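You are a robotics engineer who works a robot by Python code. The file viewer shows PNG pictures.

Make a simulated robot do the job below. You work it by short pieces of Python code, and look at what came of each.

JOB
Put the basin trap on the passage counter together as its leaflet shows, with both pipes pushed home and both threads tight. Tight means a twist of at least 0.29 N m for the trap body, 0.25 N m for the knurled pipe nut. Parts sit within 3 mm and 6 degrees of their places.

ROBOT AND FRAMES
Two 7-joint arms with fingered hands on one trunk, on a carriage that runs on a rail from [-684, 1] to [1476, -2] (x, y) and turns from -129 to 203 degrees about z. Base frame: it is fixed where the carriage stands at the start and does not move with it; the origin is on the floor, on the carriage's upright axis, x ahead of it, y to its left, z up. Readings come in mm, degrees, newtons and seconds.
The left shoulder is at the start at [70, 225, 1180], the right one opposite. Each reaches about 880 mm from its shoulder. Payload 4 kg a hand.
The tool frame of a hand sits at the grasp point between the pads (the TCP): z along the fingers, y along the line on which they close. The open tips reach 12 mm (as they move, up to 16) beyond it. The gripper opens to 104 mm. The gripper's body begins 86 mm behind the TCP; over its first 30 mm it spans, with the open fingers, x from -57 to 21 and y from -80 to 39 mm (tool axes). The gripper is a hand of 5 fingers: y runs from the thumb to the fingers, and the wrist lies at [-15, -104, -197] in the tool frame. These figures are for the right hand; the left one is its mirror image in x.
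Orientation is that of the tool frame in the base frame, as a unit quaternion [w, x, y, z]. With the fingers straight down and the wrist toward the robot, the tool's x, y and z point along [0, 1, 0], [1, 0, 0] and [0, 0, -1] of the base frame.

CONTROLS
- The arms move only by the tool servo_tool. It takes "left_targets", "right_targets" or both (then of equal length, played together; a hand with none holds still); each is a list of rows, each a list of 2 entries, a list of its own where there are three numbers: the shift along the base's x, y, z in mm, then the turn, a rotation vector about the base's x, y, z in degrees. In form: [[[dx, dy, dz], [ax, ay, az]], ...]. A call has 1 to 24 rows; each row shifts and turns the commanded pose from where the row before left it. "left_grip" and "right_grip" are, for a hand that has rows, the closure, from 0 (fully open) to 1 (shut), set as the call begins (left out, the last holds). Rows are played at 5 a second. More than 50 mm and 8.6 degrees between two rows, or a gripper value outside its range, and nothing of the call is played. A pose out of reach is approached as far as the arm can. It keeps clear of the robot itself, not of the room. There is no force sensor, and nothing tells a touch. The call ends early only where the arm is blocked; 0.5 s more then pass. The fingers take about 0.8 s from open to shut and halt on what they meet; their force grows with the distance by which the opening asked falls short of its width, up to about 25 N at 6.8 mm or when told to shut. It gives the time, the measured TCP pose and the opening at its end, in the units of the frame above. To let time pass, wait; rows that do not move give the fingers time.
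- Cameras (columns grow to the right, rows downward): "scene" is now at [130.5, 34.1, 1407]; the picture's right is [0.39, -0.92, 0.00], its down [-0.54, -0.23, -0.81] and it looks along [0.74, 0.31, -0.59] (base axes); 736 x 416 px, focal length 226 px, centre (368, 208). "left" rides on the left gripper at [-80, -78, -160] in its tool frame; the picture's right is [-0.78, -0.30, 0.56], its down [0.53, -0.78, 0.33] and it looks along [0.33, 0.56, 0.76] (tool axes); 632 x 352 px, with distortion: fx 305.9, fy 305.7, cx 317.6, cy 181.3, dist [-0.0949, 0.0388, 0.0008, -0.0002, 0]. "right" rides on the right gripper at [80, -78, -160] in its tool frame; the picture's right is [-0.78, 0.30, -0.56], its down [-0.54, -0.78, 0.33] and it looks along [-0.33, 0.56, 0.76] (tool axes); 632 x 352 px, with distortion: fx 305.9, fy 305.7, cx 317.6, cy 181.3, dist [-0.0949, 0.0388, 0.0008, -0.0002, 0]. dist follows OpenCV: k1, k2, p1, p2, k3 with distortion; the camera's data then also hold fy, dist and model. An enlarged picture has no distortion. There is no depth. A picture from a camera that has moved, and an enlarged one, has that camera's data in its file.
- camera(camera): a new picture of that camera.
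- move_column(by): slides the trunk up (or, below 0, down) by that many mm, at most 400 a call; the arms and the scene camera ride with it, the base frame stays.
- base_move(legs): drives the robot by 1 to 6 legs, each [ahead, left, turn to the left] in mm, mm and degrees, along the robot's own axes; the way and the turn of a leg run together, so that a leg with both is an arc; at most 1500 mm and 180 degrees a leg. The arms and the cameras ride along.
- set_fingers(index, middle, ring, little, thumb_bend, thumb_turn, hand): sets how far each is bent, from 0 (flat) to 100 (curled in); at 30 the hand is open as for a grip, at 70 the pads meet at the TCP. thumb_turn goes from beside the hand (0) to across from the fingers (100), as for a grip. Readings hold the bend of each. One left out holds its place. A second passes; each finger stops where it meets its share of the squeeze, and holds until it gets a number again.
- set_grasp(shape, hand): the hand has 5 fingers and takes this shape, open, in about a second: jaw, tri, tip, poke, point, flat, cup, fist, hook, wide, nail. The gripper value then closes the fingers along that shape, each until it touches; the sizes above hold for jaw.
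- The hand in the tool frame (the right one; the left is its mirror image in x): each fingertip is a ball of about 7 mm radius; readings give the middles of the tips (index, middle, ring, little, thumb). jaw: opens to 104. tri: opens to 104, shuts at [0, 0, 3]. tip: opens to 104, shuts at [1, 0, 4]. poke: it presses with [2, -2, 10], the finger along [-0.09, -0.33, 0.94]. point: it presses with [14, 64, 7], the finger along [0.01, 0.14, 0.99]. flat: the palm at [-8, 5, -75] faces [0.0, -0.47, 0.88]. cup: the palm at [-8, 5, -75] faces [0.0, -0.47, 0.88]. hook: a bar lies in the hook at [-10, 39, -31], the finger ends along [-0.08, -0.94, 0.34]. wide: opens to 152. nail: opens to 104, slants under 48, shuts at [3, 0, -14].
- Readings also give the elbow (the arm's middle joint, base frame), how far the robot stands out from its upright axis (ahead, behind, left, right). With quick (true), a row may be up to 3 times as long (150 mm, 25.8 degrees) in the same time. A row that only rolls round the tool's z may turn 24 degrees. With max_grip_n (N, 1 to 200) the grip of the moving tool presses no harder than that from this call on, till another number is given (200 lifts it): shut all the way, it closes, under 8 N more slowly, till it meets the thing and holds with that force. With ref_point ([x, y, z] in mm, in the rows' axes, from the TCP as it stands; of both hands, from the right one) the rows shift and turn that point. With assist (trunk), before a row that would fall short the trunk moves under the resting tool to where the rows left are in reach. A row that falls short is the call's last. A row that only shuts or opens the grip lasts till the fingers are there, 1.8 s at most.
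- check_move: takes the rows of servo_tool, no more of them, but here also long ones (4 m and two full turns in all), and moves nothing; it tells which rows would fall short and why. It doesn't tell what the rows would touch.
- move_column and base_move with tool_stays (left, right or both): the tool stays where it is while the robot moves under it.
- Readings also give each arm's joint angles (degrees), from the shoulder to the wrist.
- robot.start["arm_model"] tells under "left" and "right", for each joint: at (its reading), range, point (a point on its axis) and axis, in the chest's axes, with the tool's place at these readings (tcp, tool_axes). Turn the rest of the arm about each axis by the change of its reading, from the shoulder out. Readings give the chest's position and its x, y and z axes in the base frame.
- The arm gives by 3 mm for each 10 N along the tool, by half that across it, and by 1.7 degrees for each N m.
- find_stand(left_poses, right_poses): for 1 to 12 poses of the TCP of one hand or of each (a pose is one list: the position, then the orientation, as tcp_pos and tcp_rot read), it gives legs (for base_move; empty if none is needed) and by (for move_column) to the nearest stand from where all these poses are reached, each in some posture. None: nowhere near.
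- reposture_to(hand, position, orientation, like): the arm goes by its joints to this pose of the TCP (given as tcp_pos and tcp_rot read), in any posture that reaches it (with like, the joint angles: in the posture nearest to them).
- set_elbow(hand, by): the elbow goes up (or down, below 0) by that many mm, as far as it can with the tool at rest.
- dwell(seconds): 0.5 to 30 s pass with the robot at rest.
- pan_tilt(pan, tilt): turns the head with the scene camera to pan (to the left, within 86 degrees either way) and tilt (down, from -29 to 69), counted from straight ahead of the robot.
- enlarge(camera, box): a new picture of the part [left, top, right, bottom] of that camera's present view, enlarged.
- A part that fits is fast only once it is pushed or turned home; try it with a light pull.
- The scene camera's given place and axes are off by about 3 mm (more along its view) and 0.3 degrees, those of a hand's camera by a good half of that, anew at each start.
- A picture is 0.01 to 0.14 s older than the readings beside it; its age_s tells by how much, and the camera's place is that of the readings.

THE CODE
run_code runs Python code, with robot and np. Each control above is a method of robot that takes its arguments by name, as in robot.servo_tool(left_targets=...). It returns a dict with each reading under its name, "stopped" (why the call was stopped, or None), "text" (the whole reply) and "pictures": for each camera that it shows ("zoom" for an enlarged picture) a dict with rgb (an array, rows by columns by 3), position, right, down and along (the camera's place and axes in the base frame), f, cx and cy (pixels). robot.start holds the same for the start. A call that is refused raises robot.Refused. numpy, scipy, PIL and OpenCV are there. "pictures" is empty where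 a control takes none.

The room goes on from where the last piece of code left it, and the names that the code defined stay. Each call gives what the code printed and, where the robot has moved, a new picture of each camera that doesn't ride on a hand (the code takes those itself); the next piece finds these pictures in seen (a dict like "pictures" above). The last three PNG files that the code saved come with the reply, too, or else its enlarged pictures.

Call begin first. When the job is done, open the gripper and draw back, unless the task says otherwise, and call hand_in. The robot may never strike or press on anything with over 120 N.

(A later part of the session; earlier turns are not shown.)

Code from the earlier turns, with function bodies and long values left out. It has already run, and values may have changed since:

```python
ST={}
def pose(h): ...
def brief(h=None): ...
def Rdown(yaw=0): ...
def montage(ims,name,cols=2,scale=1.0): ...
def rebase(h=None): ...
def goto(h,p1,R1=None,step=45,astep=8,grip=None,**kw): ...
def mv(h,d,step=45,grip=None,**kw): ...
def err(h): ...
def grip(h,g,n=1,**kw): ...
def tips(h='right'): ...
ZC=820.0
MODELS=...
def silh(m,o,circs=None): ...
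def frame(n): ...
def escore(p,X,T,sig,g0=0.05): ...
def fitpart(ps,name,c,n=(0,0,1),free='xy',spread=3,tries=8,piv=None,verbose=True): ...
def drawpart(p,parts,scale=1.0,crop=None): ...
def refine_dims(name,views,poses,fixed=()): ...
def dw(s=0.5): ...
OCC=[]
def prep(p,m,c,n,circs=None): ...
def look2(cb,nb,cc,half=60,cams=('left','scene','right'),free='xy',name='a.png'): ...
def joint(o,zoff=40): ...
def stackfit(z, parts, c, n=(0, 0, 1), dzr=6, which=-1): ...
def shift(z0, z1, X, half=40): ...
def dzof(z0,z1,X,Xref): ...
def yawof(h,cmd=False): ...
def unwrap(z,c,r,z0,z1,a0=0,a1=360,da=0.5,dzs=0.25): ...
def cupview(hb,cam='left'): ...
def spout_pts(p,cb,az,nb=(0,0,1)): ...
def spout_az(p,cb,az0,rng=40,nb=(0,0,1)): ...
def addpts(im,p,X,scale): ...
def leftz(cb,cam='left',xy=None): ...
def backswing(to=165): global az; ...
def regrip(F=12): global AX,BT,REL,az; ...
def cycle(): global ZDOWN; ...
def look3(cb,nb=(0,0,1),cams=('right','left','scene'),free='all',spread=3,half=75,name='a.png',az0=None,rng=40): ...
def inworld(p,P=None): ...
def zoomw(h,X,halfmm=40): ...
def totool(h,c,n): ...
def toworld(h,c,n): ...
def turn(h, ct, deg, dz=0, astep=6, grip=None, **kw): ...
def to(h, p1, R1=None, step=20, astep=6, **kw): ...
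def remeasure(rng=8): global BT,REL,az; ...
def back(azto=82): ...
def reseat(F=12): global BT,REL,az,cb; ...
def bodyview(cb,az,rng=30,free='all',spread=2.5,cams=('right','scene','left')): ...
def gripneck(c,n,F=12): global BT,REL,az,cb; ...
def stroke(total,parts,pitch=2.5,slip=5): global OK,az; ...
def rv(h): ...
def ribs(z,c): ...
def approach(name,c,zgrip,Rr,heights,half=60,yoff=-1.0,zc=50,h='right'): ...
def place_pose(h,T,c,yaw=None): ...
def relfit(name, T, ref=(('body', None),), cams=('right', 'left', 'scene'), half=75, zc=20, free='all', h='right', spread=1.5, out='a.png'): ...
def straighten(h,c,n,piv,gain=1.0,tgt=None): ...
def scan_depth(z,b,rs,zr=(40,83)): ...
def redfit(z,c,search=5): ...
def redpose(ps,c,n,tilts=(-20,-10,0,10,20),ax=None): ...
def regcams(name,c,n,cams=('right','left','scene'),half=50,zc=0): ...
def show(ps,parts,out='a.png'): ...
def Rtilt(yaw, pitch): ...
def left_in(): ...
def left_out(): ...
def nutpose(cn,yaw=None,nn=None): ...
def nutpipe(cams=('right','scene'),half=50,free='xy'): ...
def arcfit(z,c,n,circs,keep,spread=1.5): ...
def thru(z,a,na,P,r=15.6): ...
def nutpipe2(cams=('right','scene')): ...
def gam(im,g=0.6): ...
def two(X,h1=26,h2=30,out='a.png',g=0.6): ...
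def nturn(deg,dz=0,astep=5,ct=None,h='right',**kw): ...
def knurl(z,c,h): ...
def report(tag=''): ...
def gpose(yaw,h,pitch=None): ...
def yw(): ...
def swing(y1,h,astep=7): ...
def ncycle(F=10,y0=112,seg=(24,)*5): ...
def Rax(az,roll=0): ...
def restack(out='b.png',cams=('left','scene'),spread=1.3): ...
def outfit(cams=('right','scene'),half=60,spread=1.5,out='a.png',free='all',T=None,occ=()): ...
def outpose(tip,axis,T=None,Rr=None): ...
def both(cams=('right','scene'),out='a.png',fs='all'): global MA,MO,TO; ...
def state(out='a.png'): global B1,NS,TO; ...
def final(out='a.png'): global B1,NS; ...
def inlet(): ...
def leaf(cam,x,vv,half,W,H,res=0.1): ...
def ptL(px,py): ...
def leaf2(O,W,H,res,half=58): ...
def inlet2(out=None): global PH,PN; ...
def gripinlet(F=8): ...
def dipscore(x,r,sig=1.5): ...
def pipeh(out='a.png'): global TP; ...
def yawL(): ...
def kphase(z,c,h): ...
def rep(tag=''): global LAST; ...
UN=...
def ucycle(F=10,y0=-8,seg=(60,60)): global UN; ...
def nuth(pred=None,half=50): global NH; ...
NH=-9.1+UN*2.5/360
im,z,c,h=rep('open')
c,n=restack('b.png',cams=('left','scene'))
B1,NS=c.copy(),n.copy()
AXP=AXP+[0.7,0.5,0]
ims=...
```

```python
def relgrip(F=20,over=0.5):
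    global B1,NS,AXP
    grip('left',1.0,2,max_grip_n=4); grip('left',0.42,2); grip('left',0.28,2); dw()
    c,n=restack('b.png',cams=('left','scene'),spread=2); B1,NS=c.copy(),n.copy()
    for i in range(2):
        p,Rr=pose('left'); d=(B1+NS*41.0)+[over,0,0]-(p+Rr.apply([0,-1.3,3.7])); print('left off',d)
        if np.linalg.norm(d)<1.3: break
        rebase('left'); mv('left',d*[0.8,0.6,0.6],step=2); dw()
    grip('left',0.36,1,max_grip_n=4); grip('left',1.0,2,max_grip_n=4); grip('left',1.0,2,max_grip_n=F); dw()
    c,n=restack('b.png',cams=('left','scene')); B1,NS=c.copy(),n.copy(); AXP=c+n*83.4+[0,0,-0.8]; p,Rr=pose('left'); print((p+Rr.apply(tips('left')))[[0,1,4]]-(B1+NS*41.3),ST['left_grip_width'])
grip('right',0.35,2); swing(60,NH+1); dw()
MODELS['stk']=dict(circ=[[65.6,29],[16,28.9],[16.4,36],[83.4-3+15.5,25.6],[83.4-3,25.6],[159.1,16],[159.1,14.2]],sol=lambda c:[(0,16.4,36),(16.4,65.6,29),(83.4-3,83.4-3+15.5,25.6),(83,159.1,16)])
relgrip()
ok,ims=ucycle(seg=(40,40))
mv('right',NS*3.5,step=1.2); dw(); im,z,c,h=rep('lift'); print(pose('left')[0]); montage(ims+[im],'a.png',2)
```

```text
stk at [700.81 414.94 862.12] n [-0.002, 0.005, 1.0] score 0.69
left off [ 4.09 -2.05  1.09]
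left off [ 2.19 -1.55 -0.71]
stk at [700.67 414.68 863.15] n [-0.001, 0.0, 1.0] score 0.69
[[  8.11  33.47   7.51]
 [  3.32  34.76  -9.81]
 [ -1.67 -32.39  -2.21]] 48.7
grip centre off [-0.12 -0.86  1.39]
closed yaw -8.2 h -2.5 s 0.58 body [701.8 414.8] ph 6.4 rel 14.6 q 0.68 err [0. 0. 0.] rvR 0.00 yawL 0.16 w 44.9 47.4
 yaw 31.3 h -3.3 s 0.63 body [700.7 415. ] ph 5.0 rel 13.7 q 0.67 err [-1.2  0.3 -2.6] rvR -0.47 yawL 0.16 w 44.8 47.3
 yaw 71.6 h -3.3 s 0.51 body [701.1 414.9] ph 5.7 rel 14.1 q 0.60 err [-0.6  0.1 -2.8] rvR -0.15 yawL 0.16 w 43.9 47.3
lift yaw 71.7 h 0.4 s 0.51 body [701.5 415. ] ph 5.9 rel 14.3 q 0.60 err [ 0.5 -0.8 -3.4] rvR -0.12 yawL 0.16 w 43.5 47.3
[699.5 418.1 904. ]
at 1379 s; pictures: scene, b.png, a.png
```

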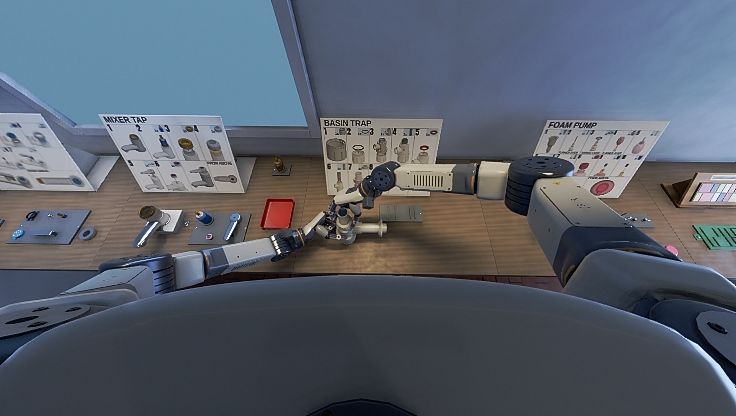

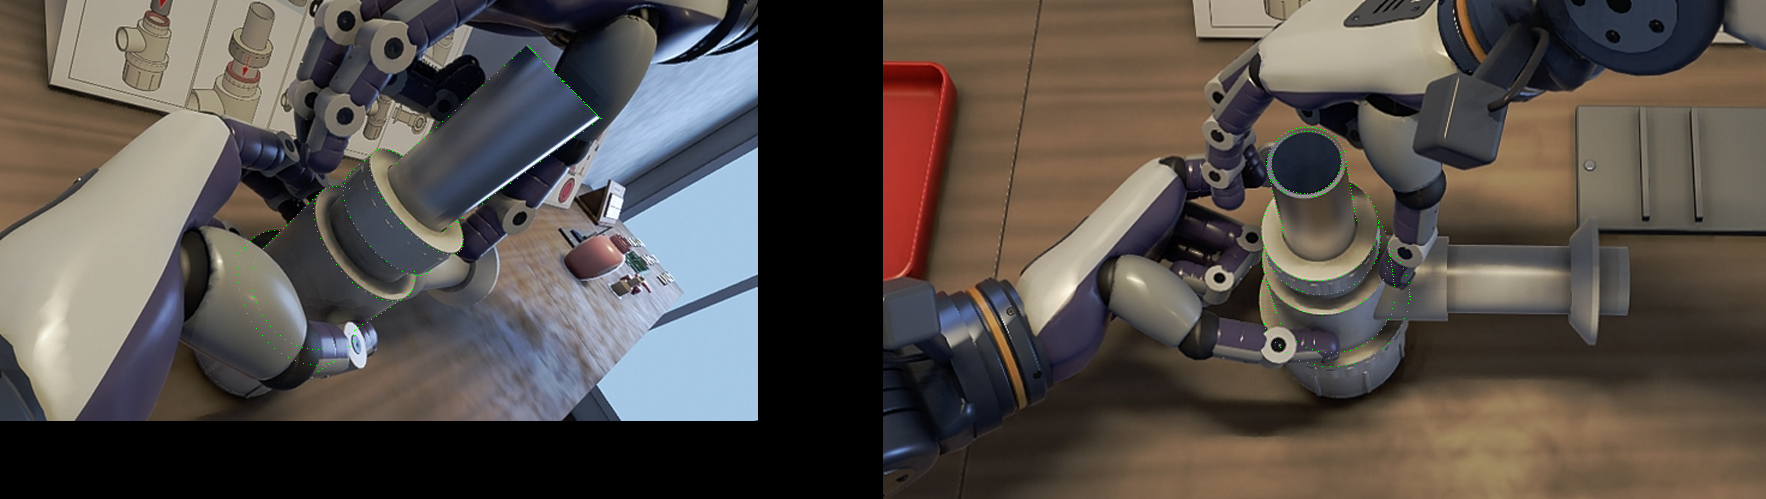

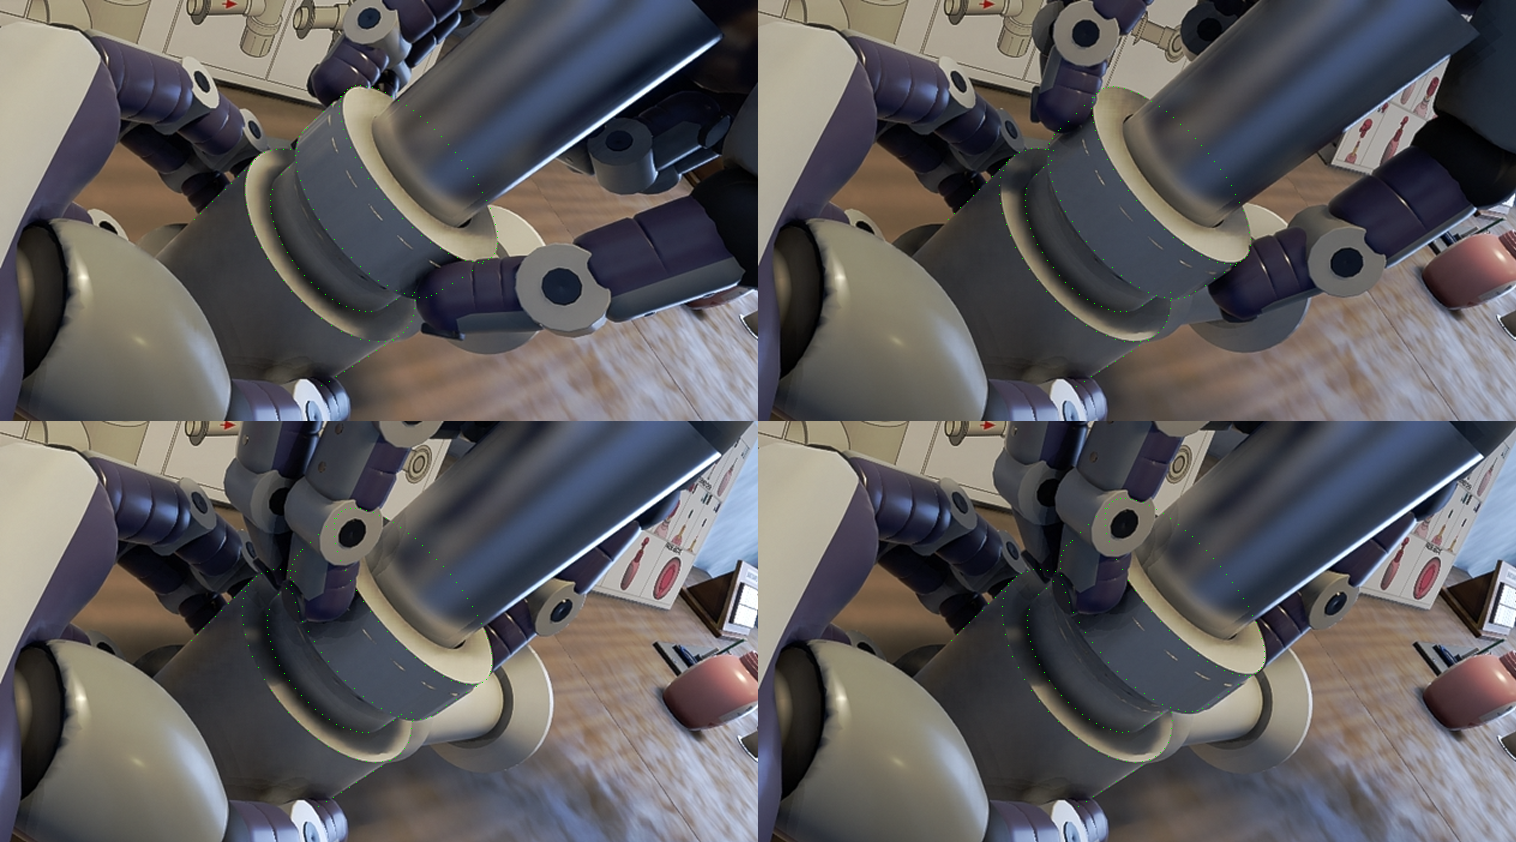

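```python
TN2=totool('right',c+NS*(83.4+h),NS); print(TN2)
ims=[]
for d in (15,25,25,25):
    mv('right',NS*d,step=2.5); dw(); z=zoomw('left',B1+NS*120,62); ims.append(z['rgb']); print(pose('right')[0],err('right')[0],ST['right_grip_width'])
montage(ims,'a.png',2,1.2)
```

```text
(array([-4.17, -0.54,  9.1 ]), array([ 0.39,  0.  , -0.92]))
[697.  414.3 972. ] [-3.25 -1.44 -3.35] 41.0
[699.8 416.2 998.3] [-0.42  0.46 -2.05] 41.0
[ 698.9  415.3 1022.8] [-1.3  -0.44 -2.55] 41.0
[ 697.9  414.8 1049. ] [-2.27 -0.94 -1.35] 39.9
at 1390 s; pictures: scene, a.png
```

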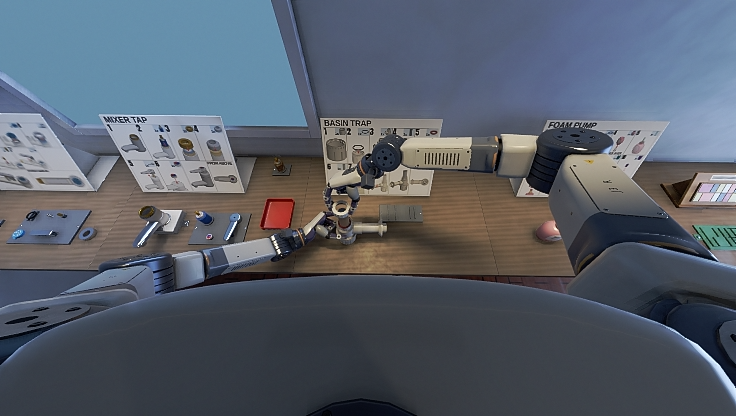

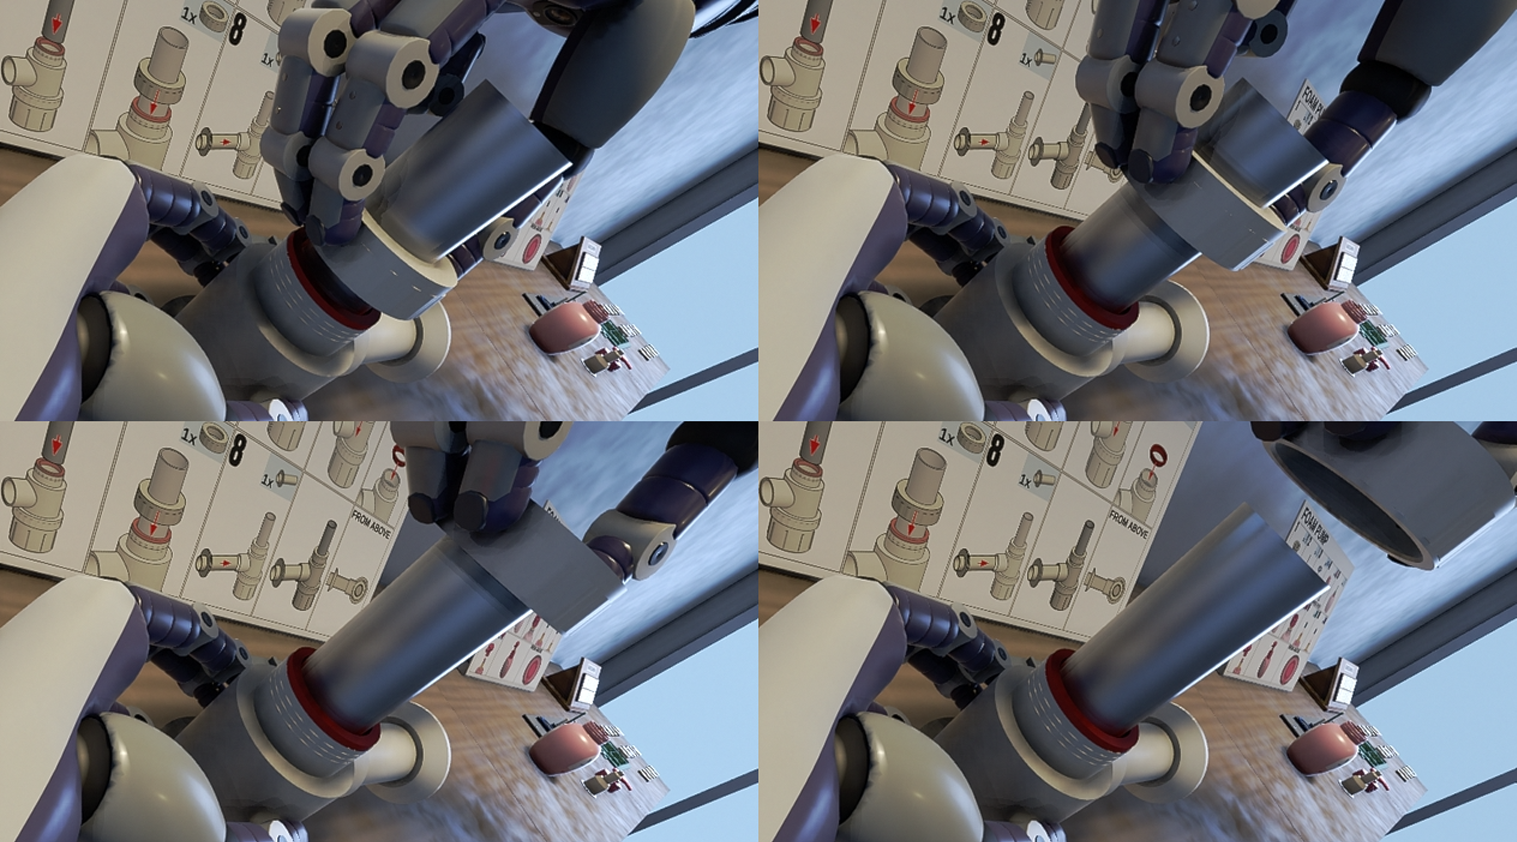

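```python
to('right',[800,400,1060],step=15); goto('right',[980,380,960],step=15); goto('right',[980,380,870],step=10); dw(); OCC.clear()
c,n=toworld('right',*TN2); ps=[zoomw('right',c+n*8,45),zoomw('scene',c+n*8,40)]; c,n=fitpart(ps,'nut',c,n,free='all',spread=2,tries=6); TN2=totool('right',c,n); print(TN2,tips('right')[[0,1,4]])
montage([drawpart(p,[('nut',c,n)],1.25) for p in ps],'a.png',2)
p,Rr=pose('right'); print('tip z',(p+Rr.apply(tips('right')))[:,2]-c[2])
```

```text
nut at [982.71 378.42 857.16] n [0.035, 0.104, 0.994] score 0.75
(array([-3.49, -0.67, 12.89]), array([ 0.28, -0.  , -0.96])) [[  7.8  26.5   4.6]
 [ -8.4  26.7   5. ]
 [ -0.2 -30.1   2.3]]
tip z [11.95  5.33 63.42 64.67 11.09]
at 1399 s; pictures: scene, a.png
```

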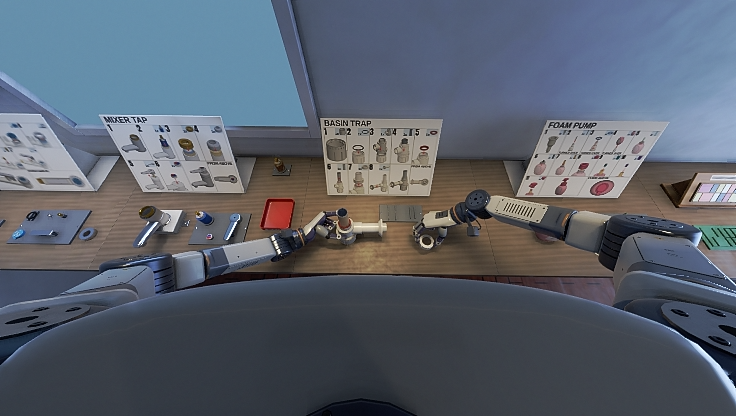

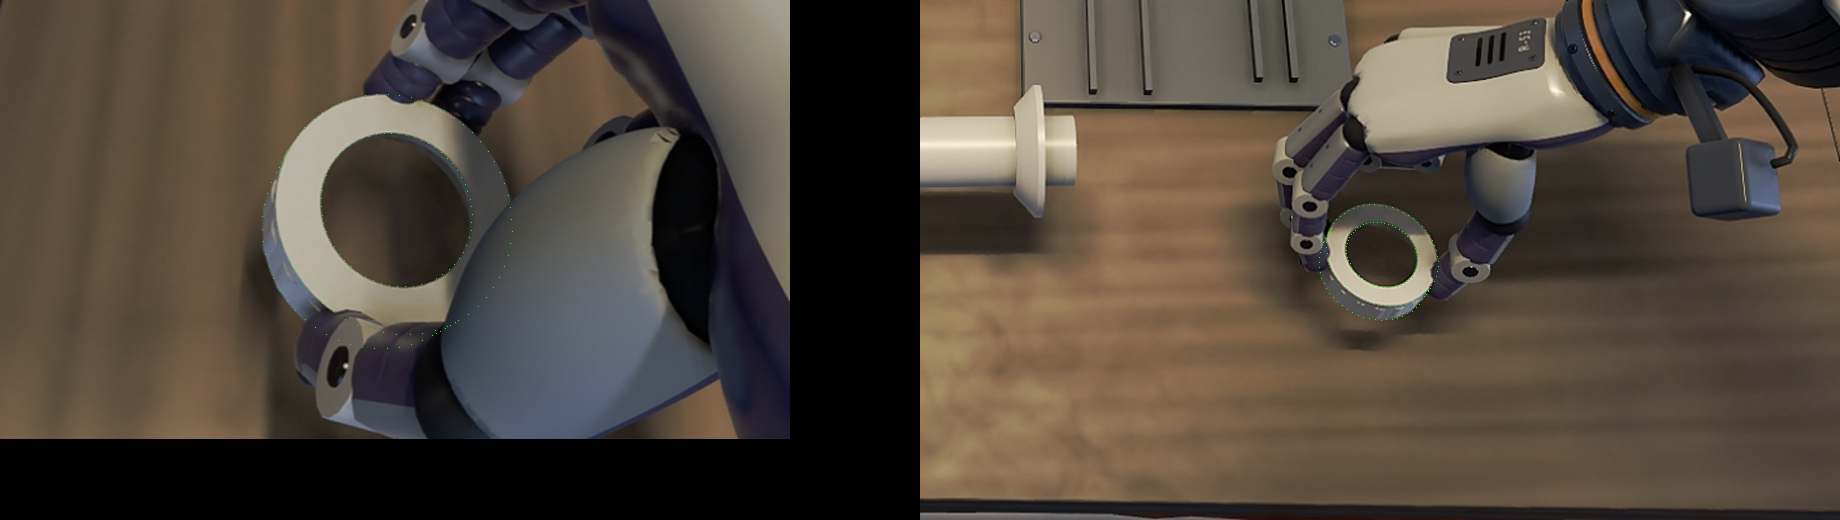

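```python
Rr=Rtilt(75,77); to('right',[980,380,845],Rr,step=6,astep=3); dw(); p=pose('right')[0]; mv('right',[0,0,835.3-p[2]],step=2); dw(); print(pose('right')[0],err('right')[0])
grip('right',1.0,1,max_grip_n=4); grip('right',0.45,2); grip('right',0.3,1); dw(); rebase('right'); mv('right',[0,0,60],step=10); dw()
OCC.clear(); c0=np.array([982,381,ZC]); z=zoomw('right',c0+[0,0,8],50); NUT,n=fitpart(z,'nut',c0,spread=3); im=drawpart(z,[('nut',NUT,n)],1.2)
goto('right',[940,400,1070],Rdown(75),step=20); goto('right',B1+NS*(159.1+50),step=25,grip=0.42); dw()
MODELS['stk0']=dict(circ=[[65.6,29],[16,28.9],[16.4,36],[86.3,21.4],[83.6,21.45],[159.1,16],[159.1,14.2]],sol=lambda c:[(0,16.4,36),(16.4,65.6,29),(65.6,86.3,21.4),(83,159.1,16)])
ps=[zoomw(k,B1+NS*75,85 if k!='scene' else 60) for k in ('left','scene','right')]; OCC.clear(); c,n=fitpart(ps,'stk0',B1,NS,free='all',spread=1.3,tries=4); B1,NS=c.copy(),n.copy(); PT_=B1+NS*159.1
montage([im]+[drawpart(p,[('stk0',c,n)],1.2) for p in ps],'a.png',2)
```

```text
[978.2 381.2 835.2] [-1.8  1.2 -0.6]
nut at [981.25 380.24 820.  ] n [0.0, 0.0, 1.0] score 0.84
stk0 at [700.   414.78 862.49] n [-0.003, -0.009, 1.0] score 0.66
at 1413 s; pictures: scene, a.png
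```

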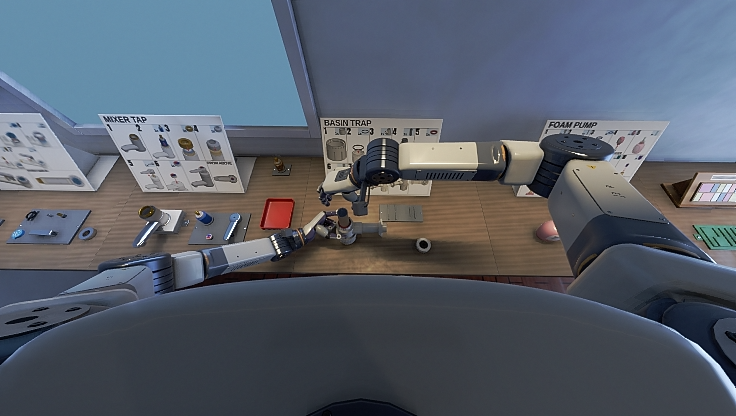

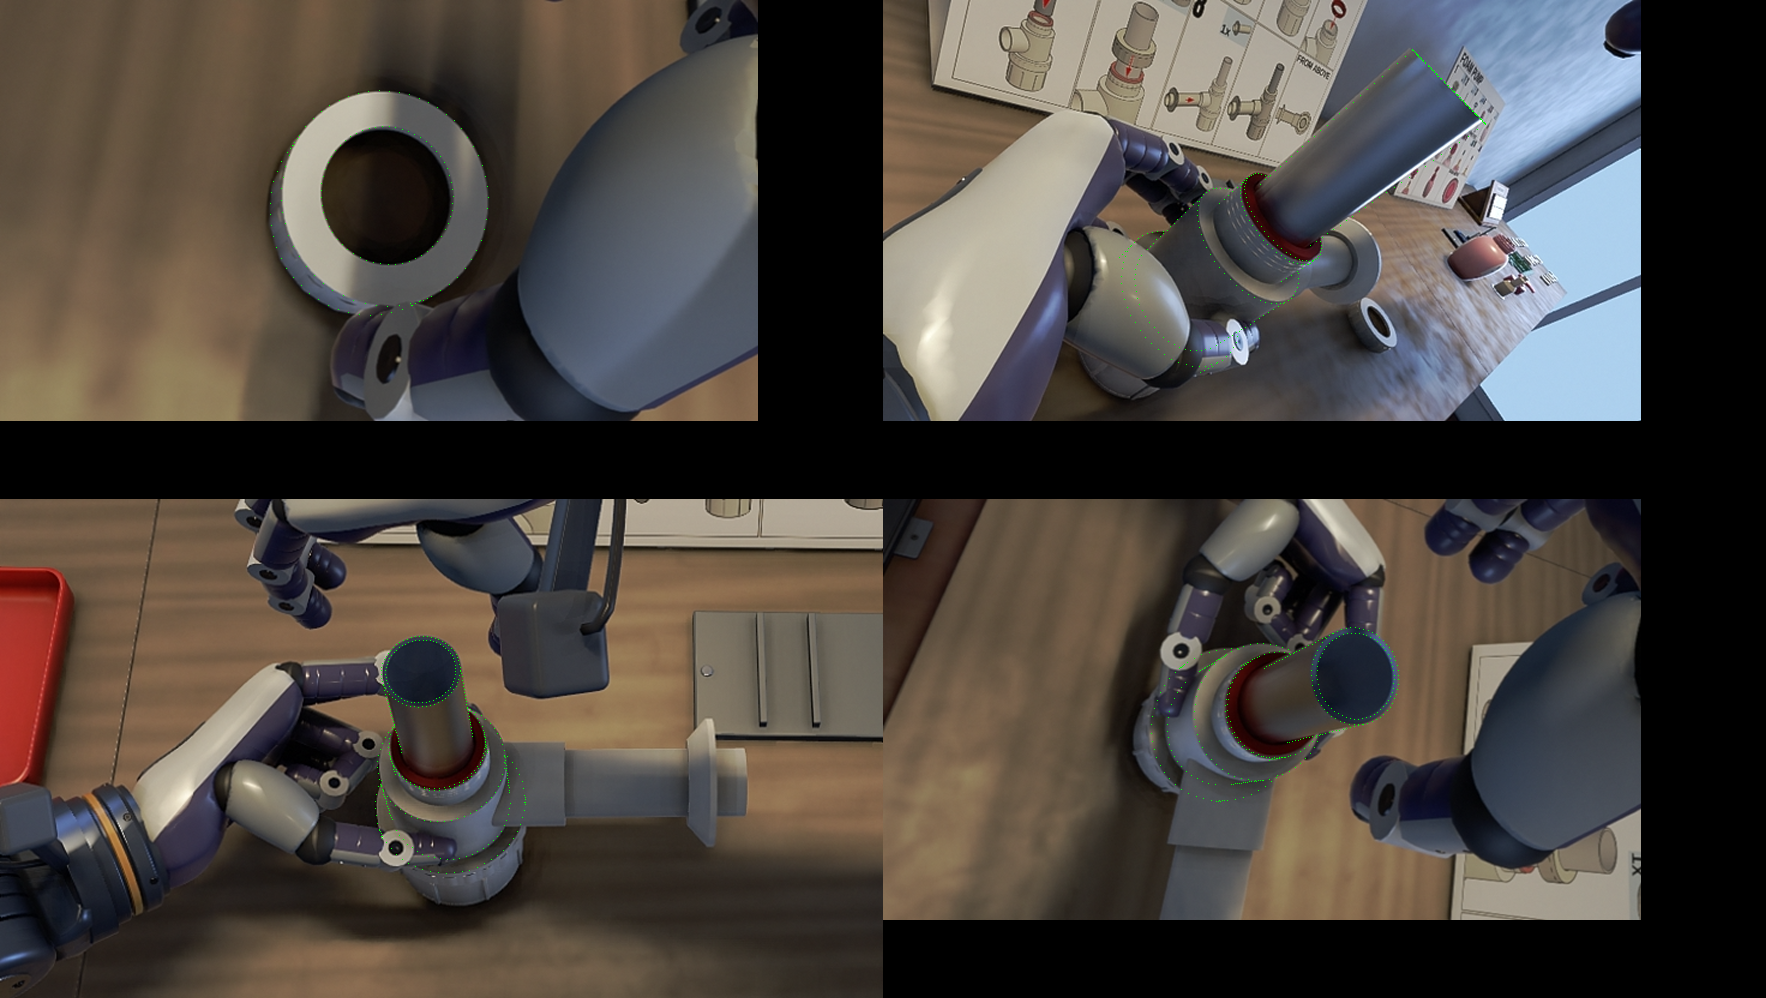

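```python
MODELS['low']=dict(circ=[[65.6,29],[65.6,21.2],[86.3,21.4],[83.6,21.45]],sol=lambda c:[(35,65.6,29),(65.6,86.3,21.4)])
inlet(); to('right',PT_+[0,0,14],Rdown(75),step=8); gripinlet(10); inlet()
grip('right',1.0,1,max_grip_n=22); mv('right',[0,0,-4],step=1.3); dw(); inlet(); mv('right',[0,0,-4.5],step=1.3); dw(1.5); inlet(); PH=75.7; PN=NS.copy(); inlet2()
mv('right',[0,0,7.5],step=1.5); dw(); ims=[inlet()]
for k in range(3): mv('right',[0,0,1.2],step=1.2); dw(); ims.append(inlet())
montage(ims,'a.png',2)
```

```text
pipe top over neck top 75.2 s 0.65 body [700.8  415.43 862.99] R [ 700.6  413.9 1072.7] [ 0.14 -0.79  0.45] L [698.6 418.6 904. ]
[-1.13 -1.92 -9.59]
[  0.36  -2.63 -11.58]
pipe top over neck top 76.3 s 0.63 body [700.76 415.51 863.06] R [ 698.3  413.7 1009.8] [0. 0. 0.] L [698.5 418.6 904.1]
pipe top over neck top 75.5 s 0.61 body [700.19 415.24 863.  ] R [ 699.   413.6 1008.3] [ 0.7 -0.1  2.5] L [698.3 418.3 904.2]
pipe top over neck top 75.6 s 0.60 body [699.39 414.38 863.23] R [ 697.6  413.7 1007.8] [-0.7  0.   6.5] L [697.9 417.4 904.3]
top over neck 74.93 top off [-2.71  1.41] lean [-1.62  1.44] | body [699.56 414.46 863.07] R [ 697.6  413.7 1007.8] err [-0.7  0.   6.5] L [697.9 417.4 904.3] w 21.8
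pipe top over neck top 75.6 s 0.62 body [699.97 414.46 863.52] R [ 698.2  413.8 1009.7] [-0.1  0.1  0.9] L [698.6 417.9 903.9]
pipe top over neck top 75.7 s 0.63 body [700.17 414.5  863.48] R [ 698.2  413.6 1009.9] [-0.1 -0.1 -0.1] L [698.6 417.9 903.9]
pipe top over neck top 77.5 s 0.63 body [699.48 414.28 863.84] R [ 698.   414.6 1011.5] [-0.3  0.9  0.3] L [698.  417.8 903.9]
pipe top over neck top 78.4 s 0.62 body [699.63 414.34 863.75] R [ 697.5  413.7 1012.2] [-0.8  0.  -0.2] L [698.  417.8 903.9]
at 1433 s; pictures: scene, a.png
```

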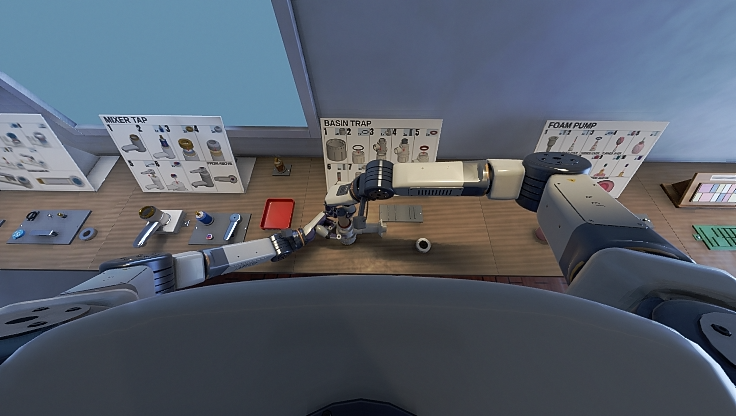

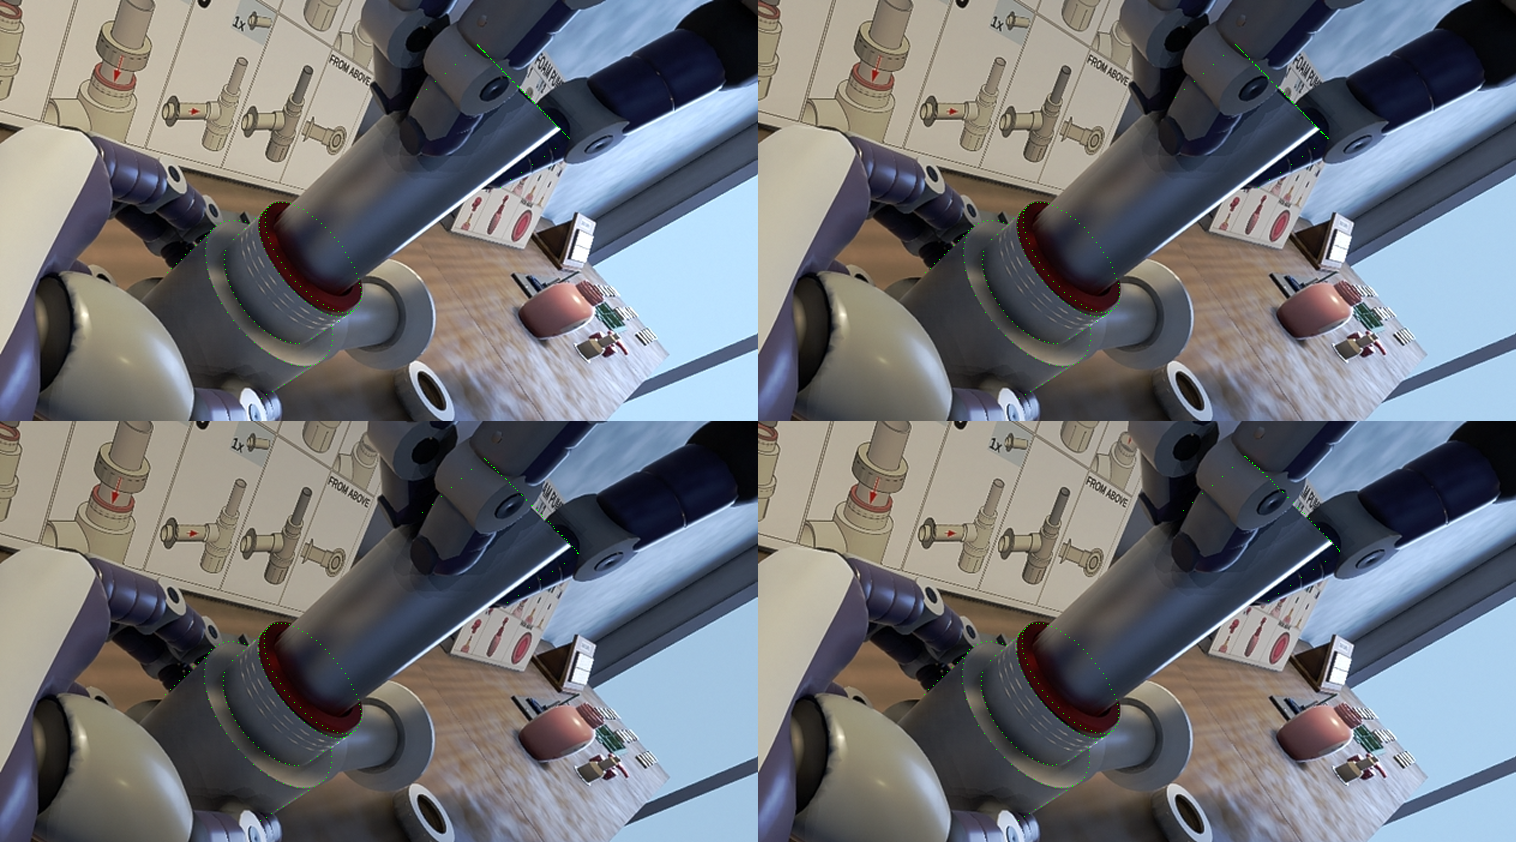

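```python
mv('right',[0.8,-0.5,-4.5],step=1.5); grip('right',0.6,2); grip('right',0.42,2); dw(); rebase('right'); mv('right',[0,0,32],step=8); dw()
def rimpress(F=40):
    grip('right',0.9,3,max_grip_n=200); dw(); T=tips('right'); P=T[[0,1,4],:2]; cc=np.linalg.solve(2*(P[1:]-P[0]),(P[1:]**2).sum(1)-(P[0]**2).sum()); cc=0.5*(cc+[-0.3,1.5])
    to('right',PT_+[0,0,17]-Rdown(75).apply([cc[0],cc[1],0]),Rdown(75),step=4); dw()
    for i in range(3):
        OCC.clear(); z=zoomw('right',PT_-[0,0,5],40); c,n=fitpart(z,'ptop',PT_-NS*20,NS,spread=1.5,tries=3,verbose=False); t=totool('right',c+n*20,n)[0]; print(t,cc)
        if np.linalg.norm(t[:2]-cc)<1.0: break
        rebase('right'); mv('right',pose('right')[1].apply([0.55*(t[0]-cc[0]),0.55*(t[1]-cc[1]),0]),step=2); dw()
    rebase('right'); mv('right',[0,0,-(t[2]-11.5)],step=2); dw(); inlet(); ims=[]
    for k in range(6):
        mv('right',[0,0,-3.5],step=1.3); dw(); ims.append(inlet()); e=err('right')[0]; print('   F %.0f N'%(e[2]/0.3))
        if e[2]/0.3>F-4 or np.abs(e[:2]).max()>4: break
    global PH,PN
    PH=75.3; PN=NS.copy(); inlet2('a.png'); dw(1.5); mv('right',[0,0,e[2]+8],step=3); dw(); grip('right',0.45,2)
rimpress(40)
```

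```text
[-3.11  1.47 18.12] [-1.12  0.77]
[-1.45  0.69 15.92] [-1.12  0.77]
pipe top over neck top 75.4 s 0.70 body [700.56 414.5  863.12] R [ 699.9  412.  1032.8] [ 0.4   0.4  -0.28] L [698.1 417.7 903.9]
pipe top over neck top 75.2 s 0.69 body [700.4  414.44 863.06] R [ 699.   411.9 1032.9] [-0.5   0.3   3.32] L [698.1 417.6 903.9]
   F 11 N
pipe top over neck top 75.2 s 0.68 body [701.46 414.2  863.18] R [ 698.7  414.  1031.5] [-0.8   2.4   5.42] L [698.9 417.  904.2]
   F 18 N
pipe top over neck top 75.8 s 0.63 body [702.3  414.34 862.73] R [ 698.2  416.1 1030.7] [-1.3   4.5   8.12] L [698.9 416.8 904.4]
   F 27 N
top over neck 75.96 top off [1.56 1.22] lean [0.83 0.19] | body [702.67 414.44 862.52] R [ 698.2  416.1 1030.7] err [-1.3   4.5   8.12] L [698.9 416.8 904.4] w 9.1
at 1455 s; pictures: scene, a.png
```

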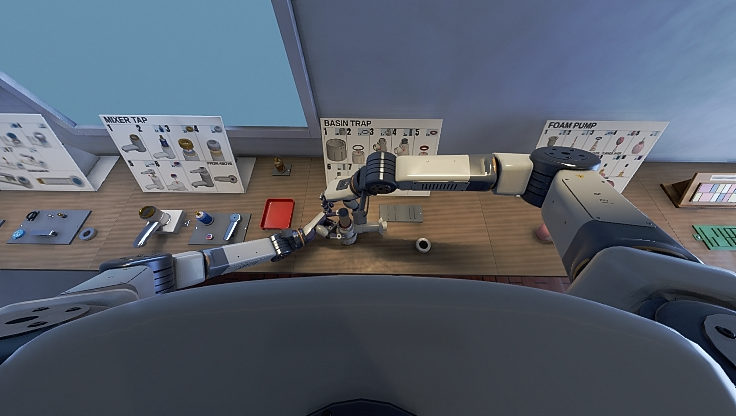

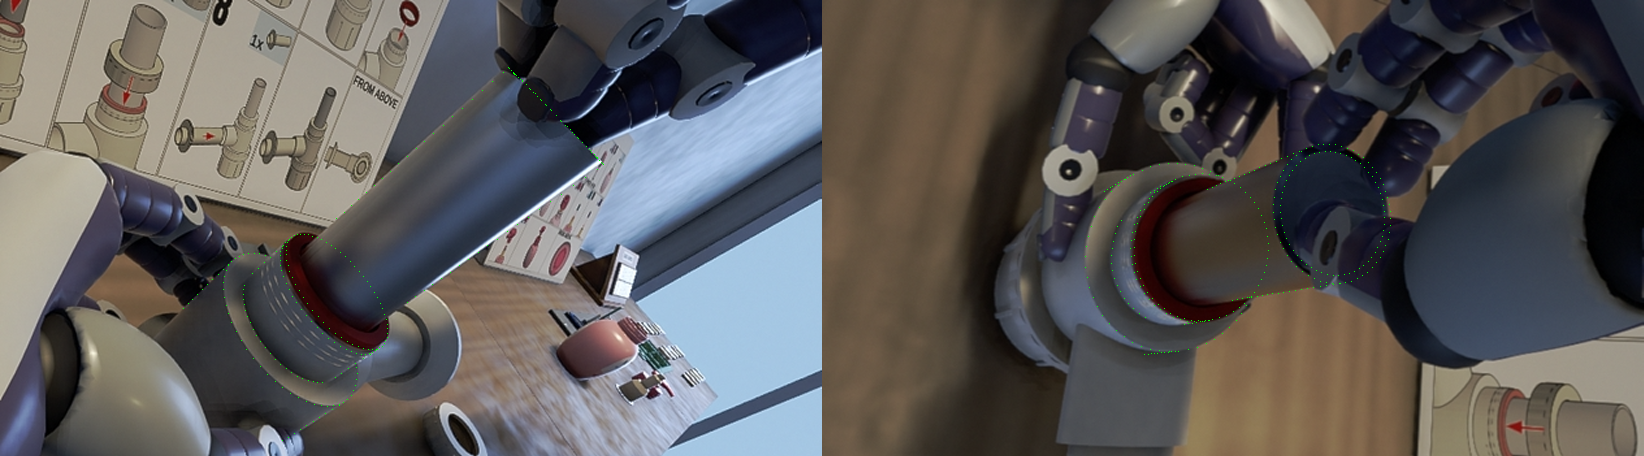

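```python
def restack0():
    global B1,NS,PT_
    ps=[zoomw(k,B1+NS*75,85 if k!='scene' else 60) for k in ('left','scene','right')]; OCC.clear(); c,n=fitpart(ps,'stk0',B1,NS,free='all',spread=1.6,tries=4); B1,NS=c.copy(),n.copy(); PT_=B1+NS*158.8
    montage([drawpart(p,[('stk0',c,n)],1.2) for p in ps],'b.png',2)
restack0(); gripinlet(8); ims=[inlet()]
for k in range(3): mv('right',[0,0,1.2],step=1.2); dw(); ims.append(inlet())
montage(ims,'a.png',2)
```

```text
stk0 at [701.17 415.06 862.89] n [0.008, 0.003, 1.0] score 0.66
[ -1.12  -1.65 -13.67]
[ -1.04  -1.59 -13.67]
pipe top over neck top 74.8 s 0.62 body [700.12 414.36 864.01] R [ 700.1  415.2 1008.1] [0. 0. 0.] L [698.2 418.4 904.3]
pipe top over neck top 76.7 s 0.62 body [700.11 414.36 864.01] R [ 700.8  414.4 1010.2] [ 0.7 -0.8  0.9] L [698.2 418.4 904.3]
pipe top over neck top 78.4 s 0.63 body [700.21 414.32 863.52] R [ 702.5  415.8 1010.5] [ 2.4  0.6 -0. ] L [698.3 418.4 904.3]
pipe top over neck top 78.8 s 0.63 body [699.75 414.29 864.1 ] R [ 702.8  417.1 1010.9] [ 2.7  1.9 -0.8] L [698.3 418.4 904.3]
at 1466 s; pictures: scene, b.png, a.png
```

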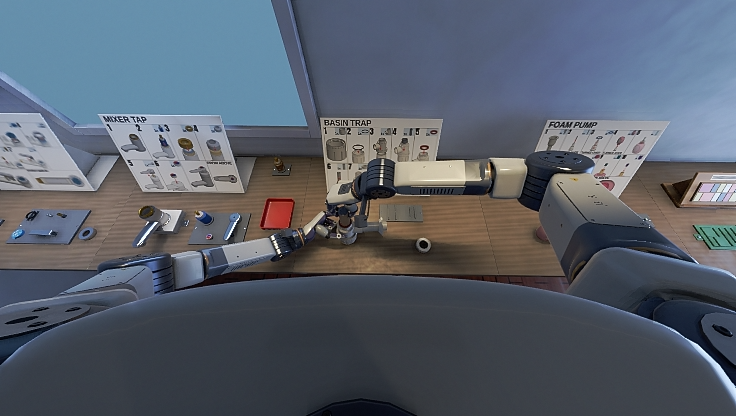

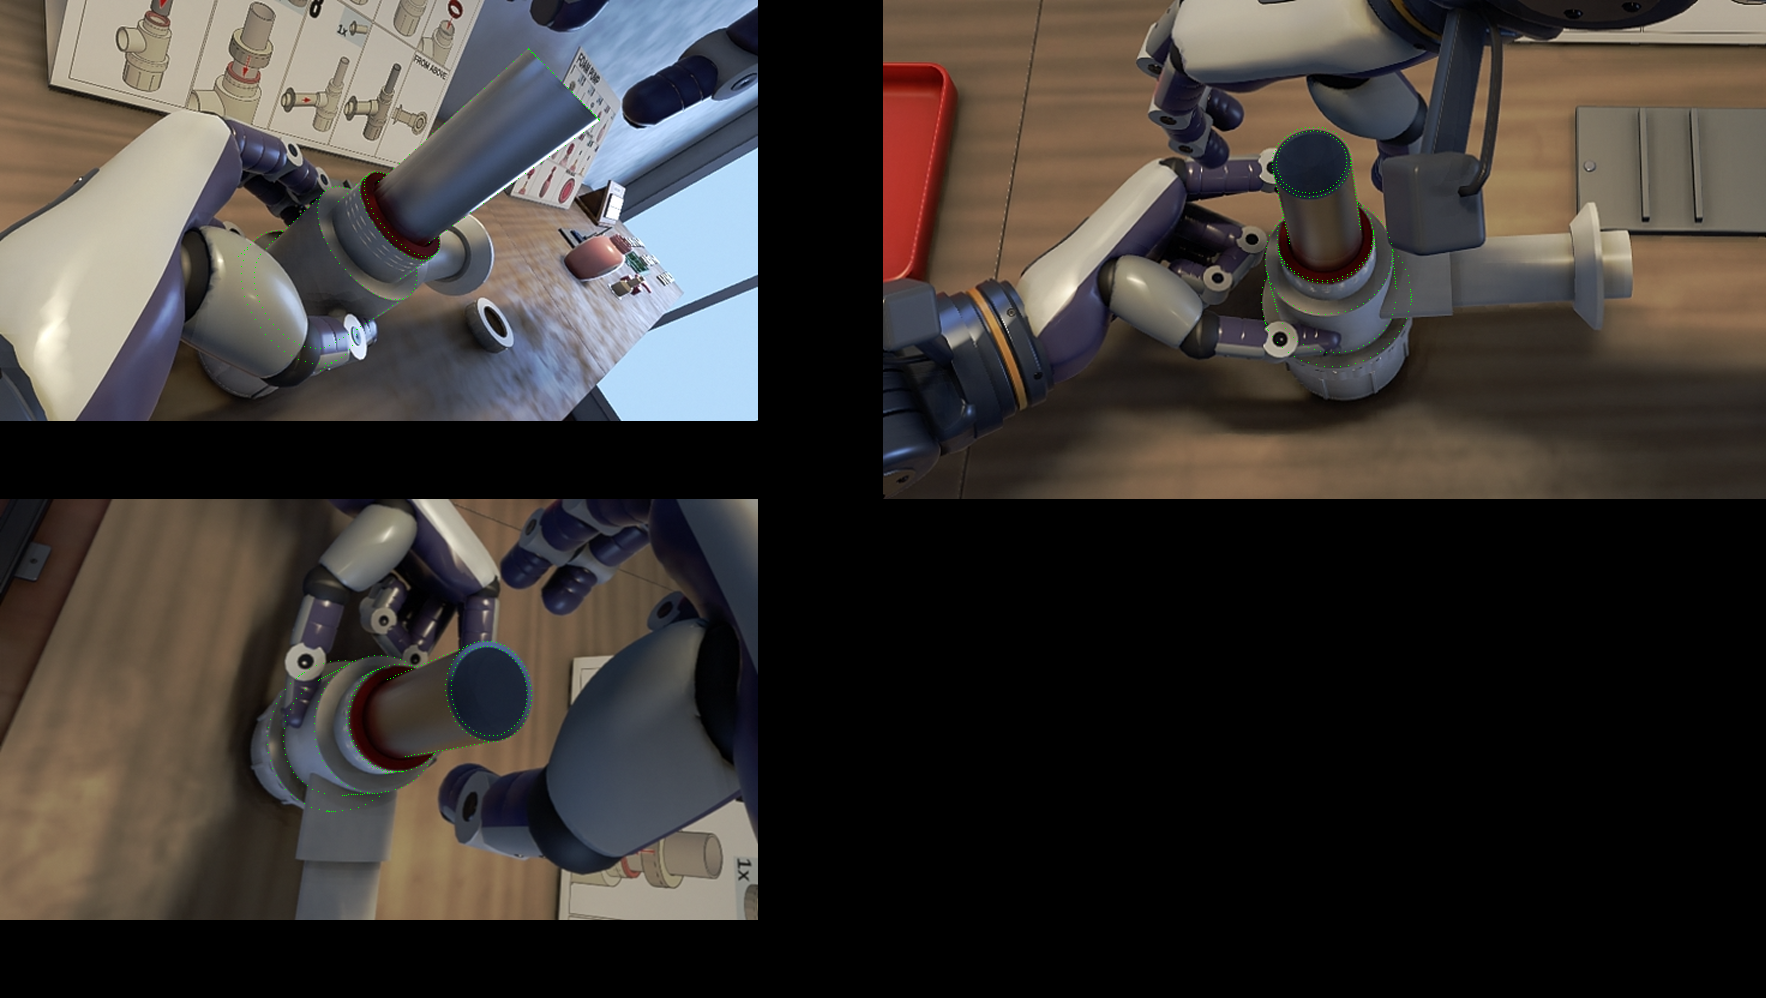

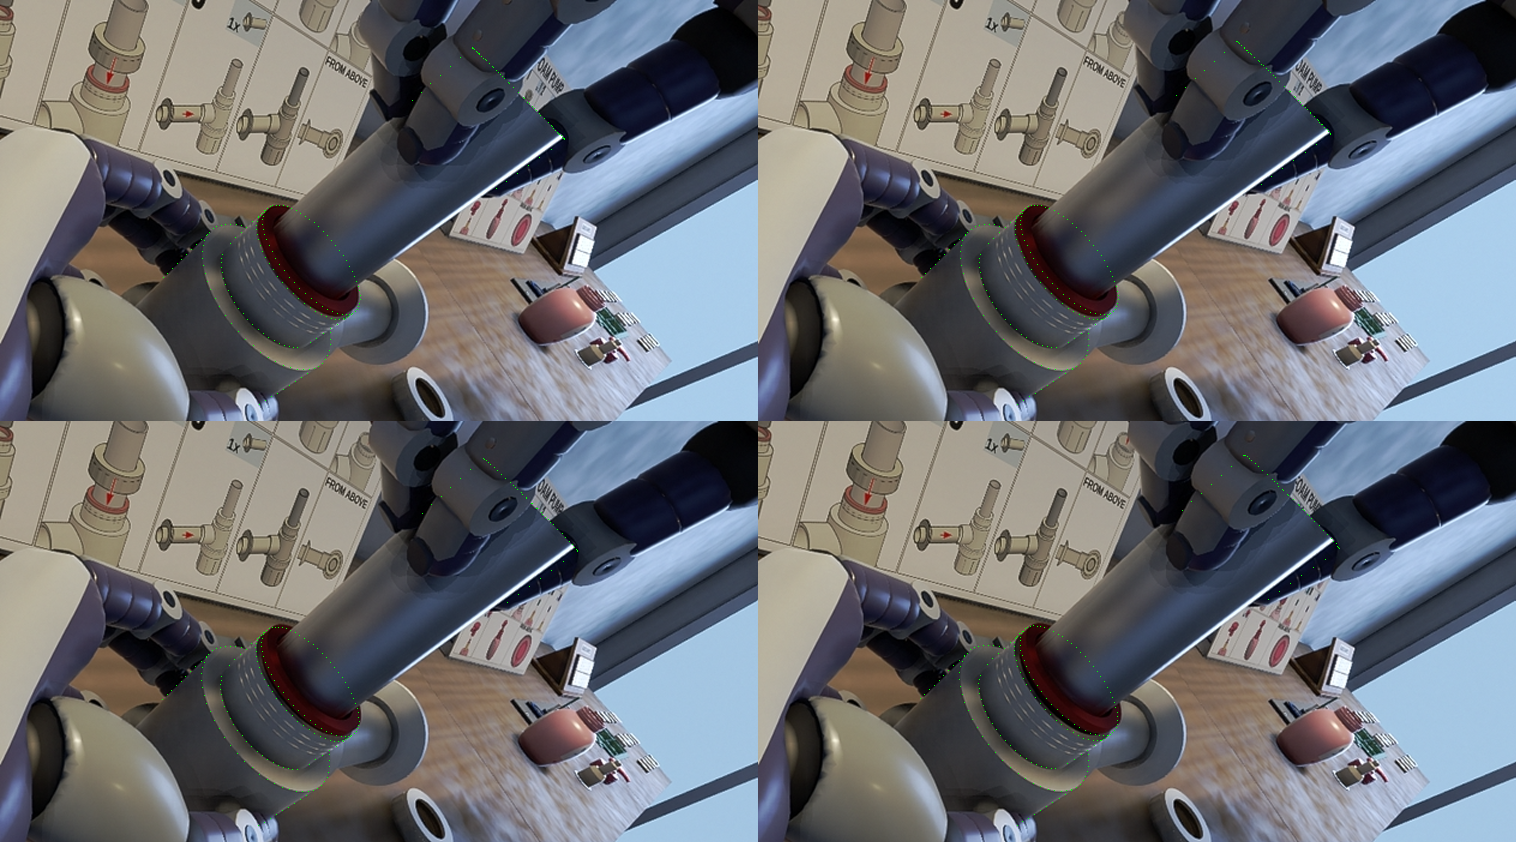

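```python
mv('right',[-1.5,-1.0,-5.0],step=1.2); dw(); inlet(); grip('right',0.6,2); grip('right',0.42,2); dw(); rebase('right'); mv('right',[0,0,32],step=8); dw()
def relgrip0(F=20,over=-0.5):
    grip('left',1.0,2,max_grip_n=4); grip('left',0.42,2); grip('left',0.28,2); dw(); restack0()
    for i in range(2):
        p,Rr=pose('left'); d=(B1+NS*41.0)+[over,0,0]-(p+Rr.apply([0,-1.3,3.7])); print('left off',d)
        if np.linalg.norm(d)<1.5: break
        rebase('left'); mv('left',d*0.55,step=2); dw()
    grip('left',0.36,1,max_grip_n=4); grip('left',1.0,2,max_grip_n=4); grip('left',1.0,2,max_grip_n=F); dw(); restack0()
relgrip0(12); im=inlet(); montage([im,gam(zoomw('left',B1+NS*85,28)['rgb'],.6)],'a.png',2)
```

```text
pipe top over neck top 74.9 s 0.63 body [700.12 414.38 863.79] R [ 699.   415.3 1007.5] [0.4 1.1 0.8] L [698.2 418.3 904.3]
stk0 at [702.16 414.58 862.67] n [0.007, 0.008, 1.0] score 0.64
left off [ 0.2  -1.87  0.54]
left off [-0.8  -0.77  0.94]
stk0 at [701.97 413.87 862.63] n [0.003, 0.001, 1.0] score 0.63
pipe top over neck top 74.6 s 0.64 body [700.87 413.07 863.67] R [ 702.2  416.3 1038.7] [2.6 1.3 0.7] L [699.3 417.4 903.7]
at 1481 s; pictures: scene, b.png, a.png
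```

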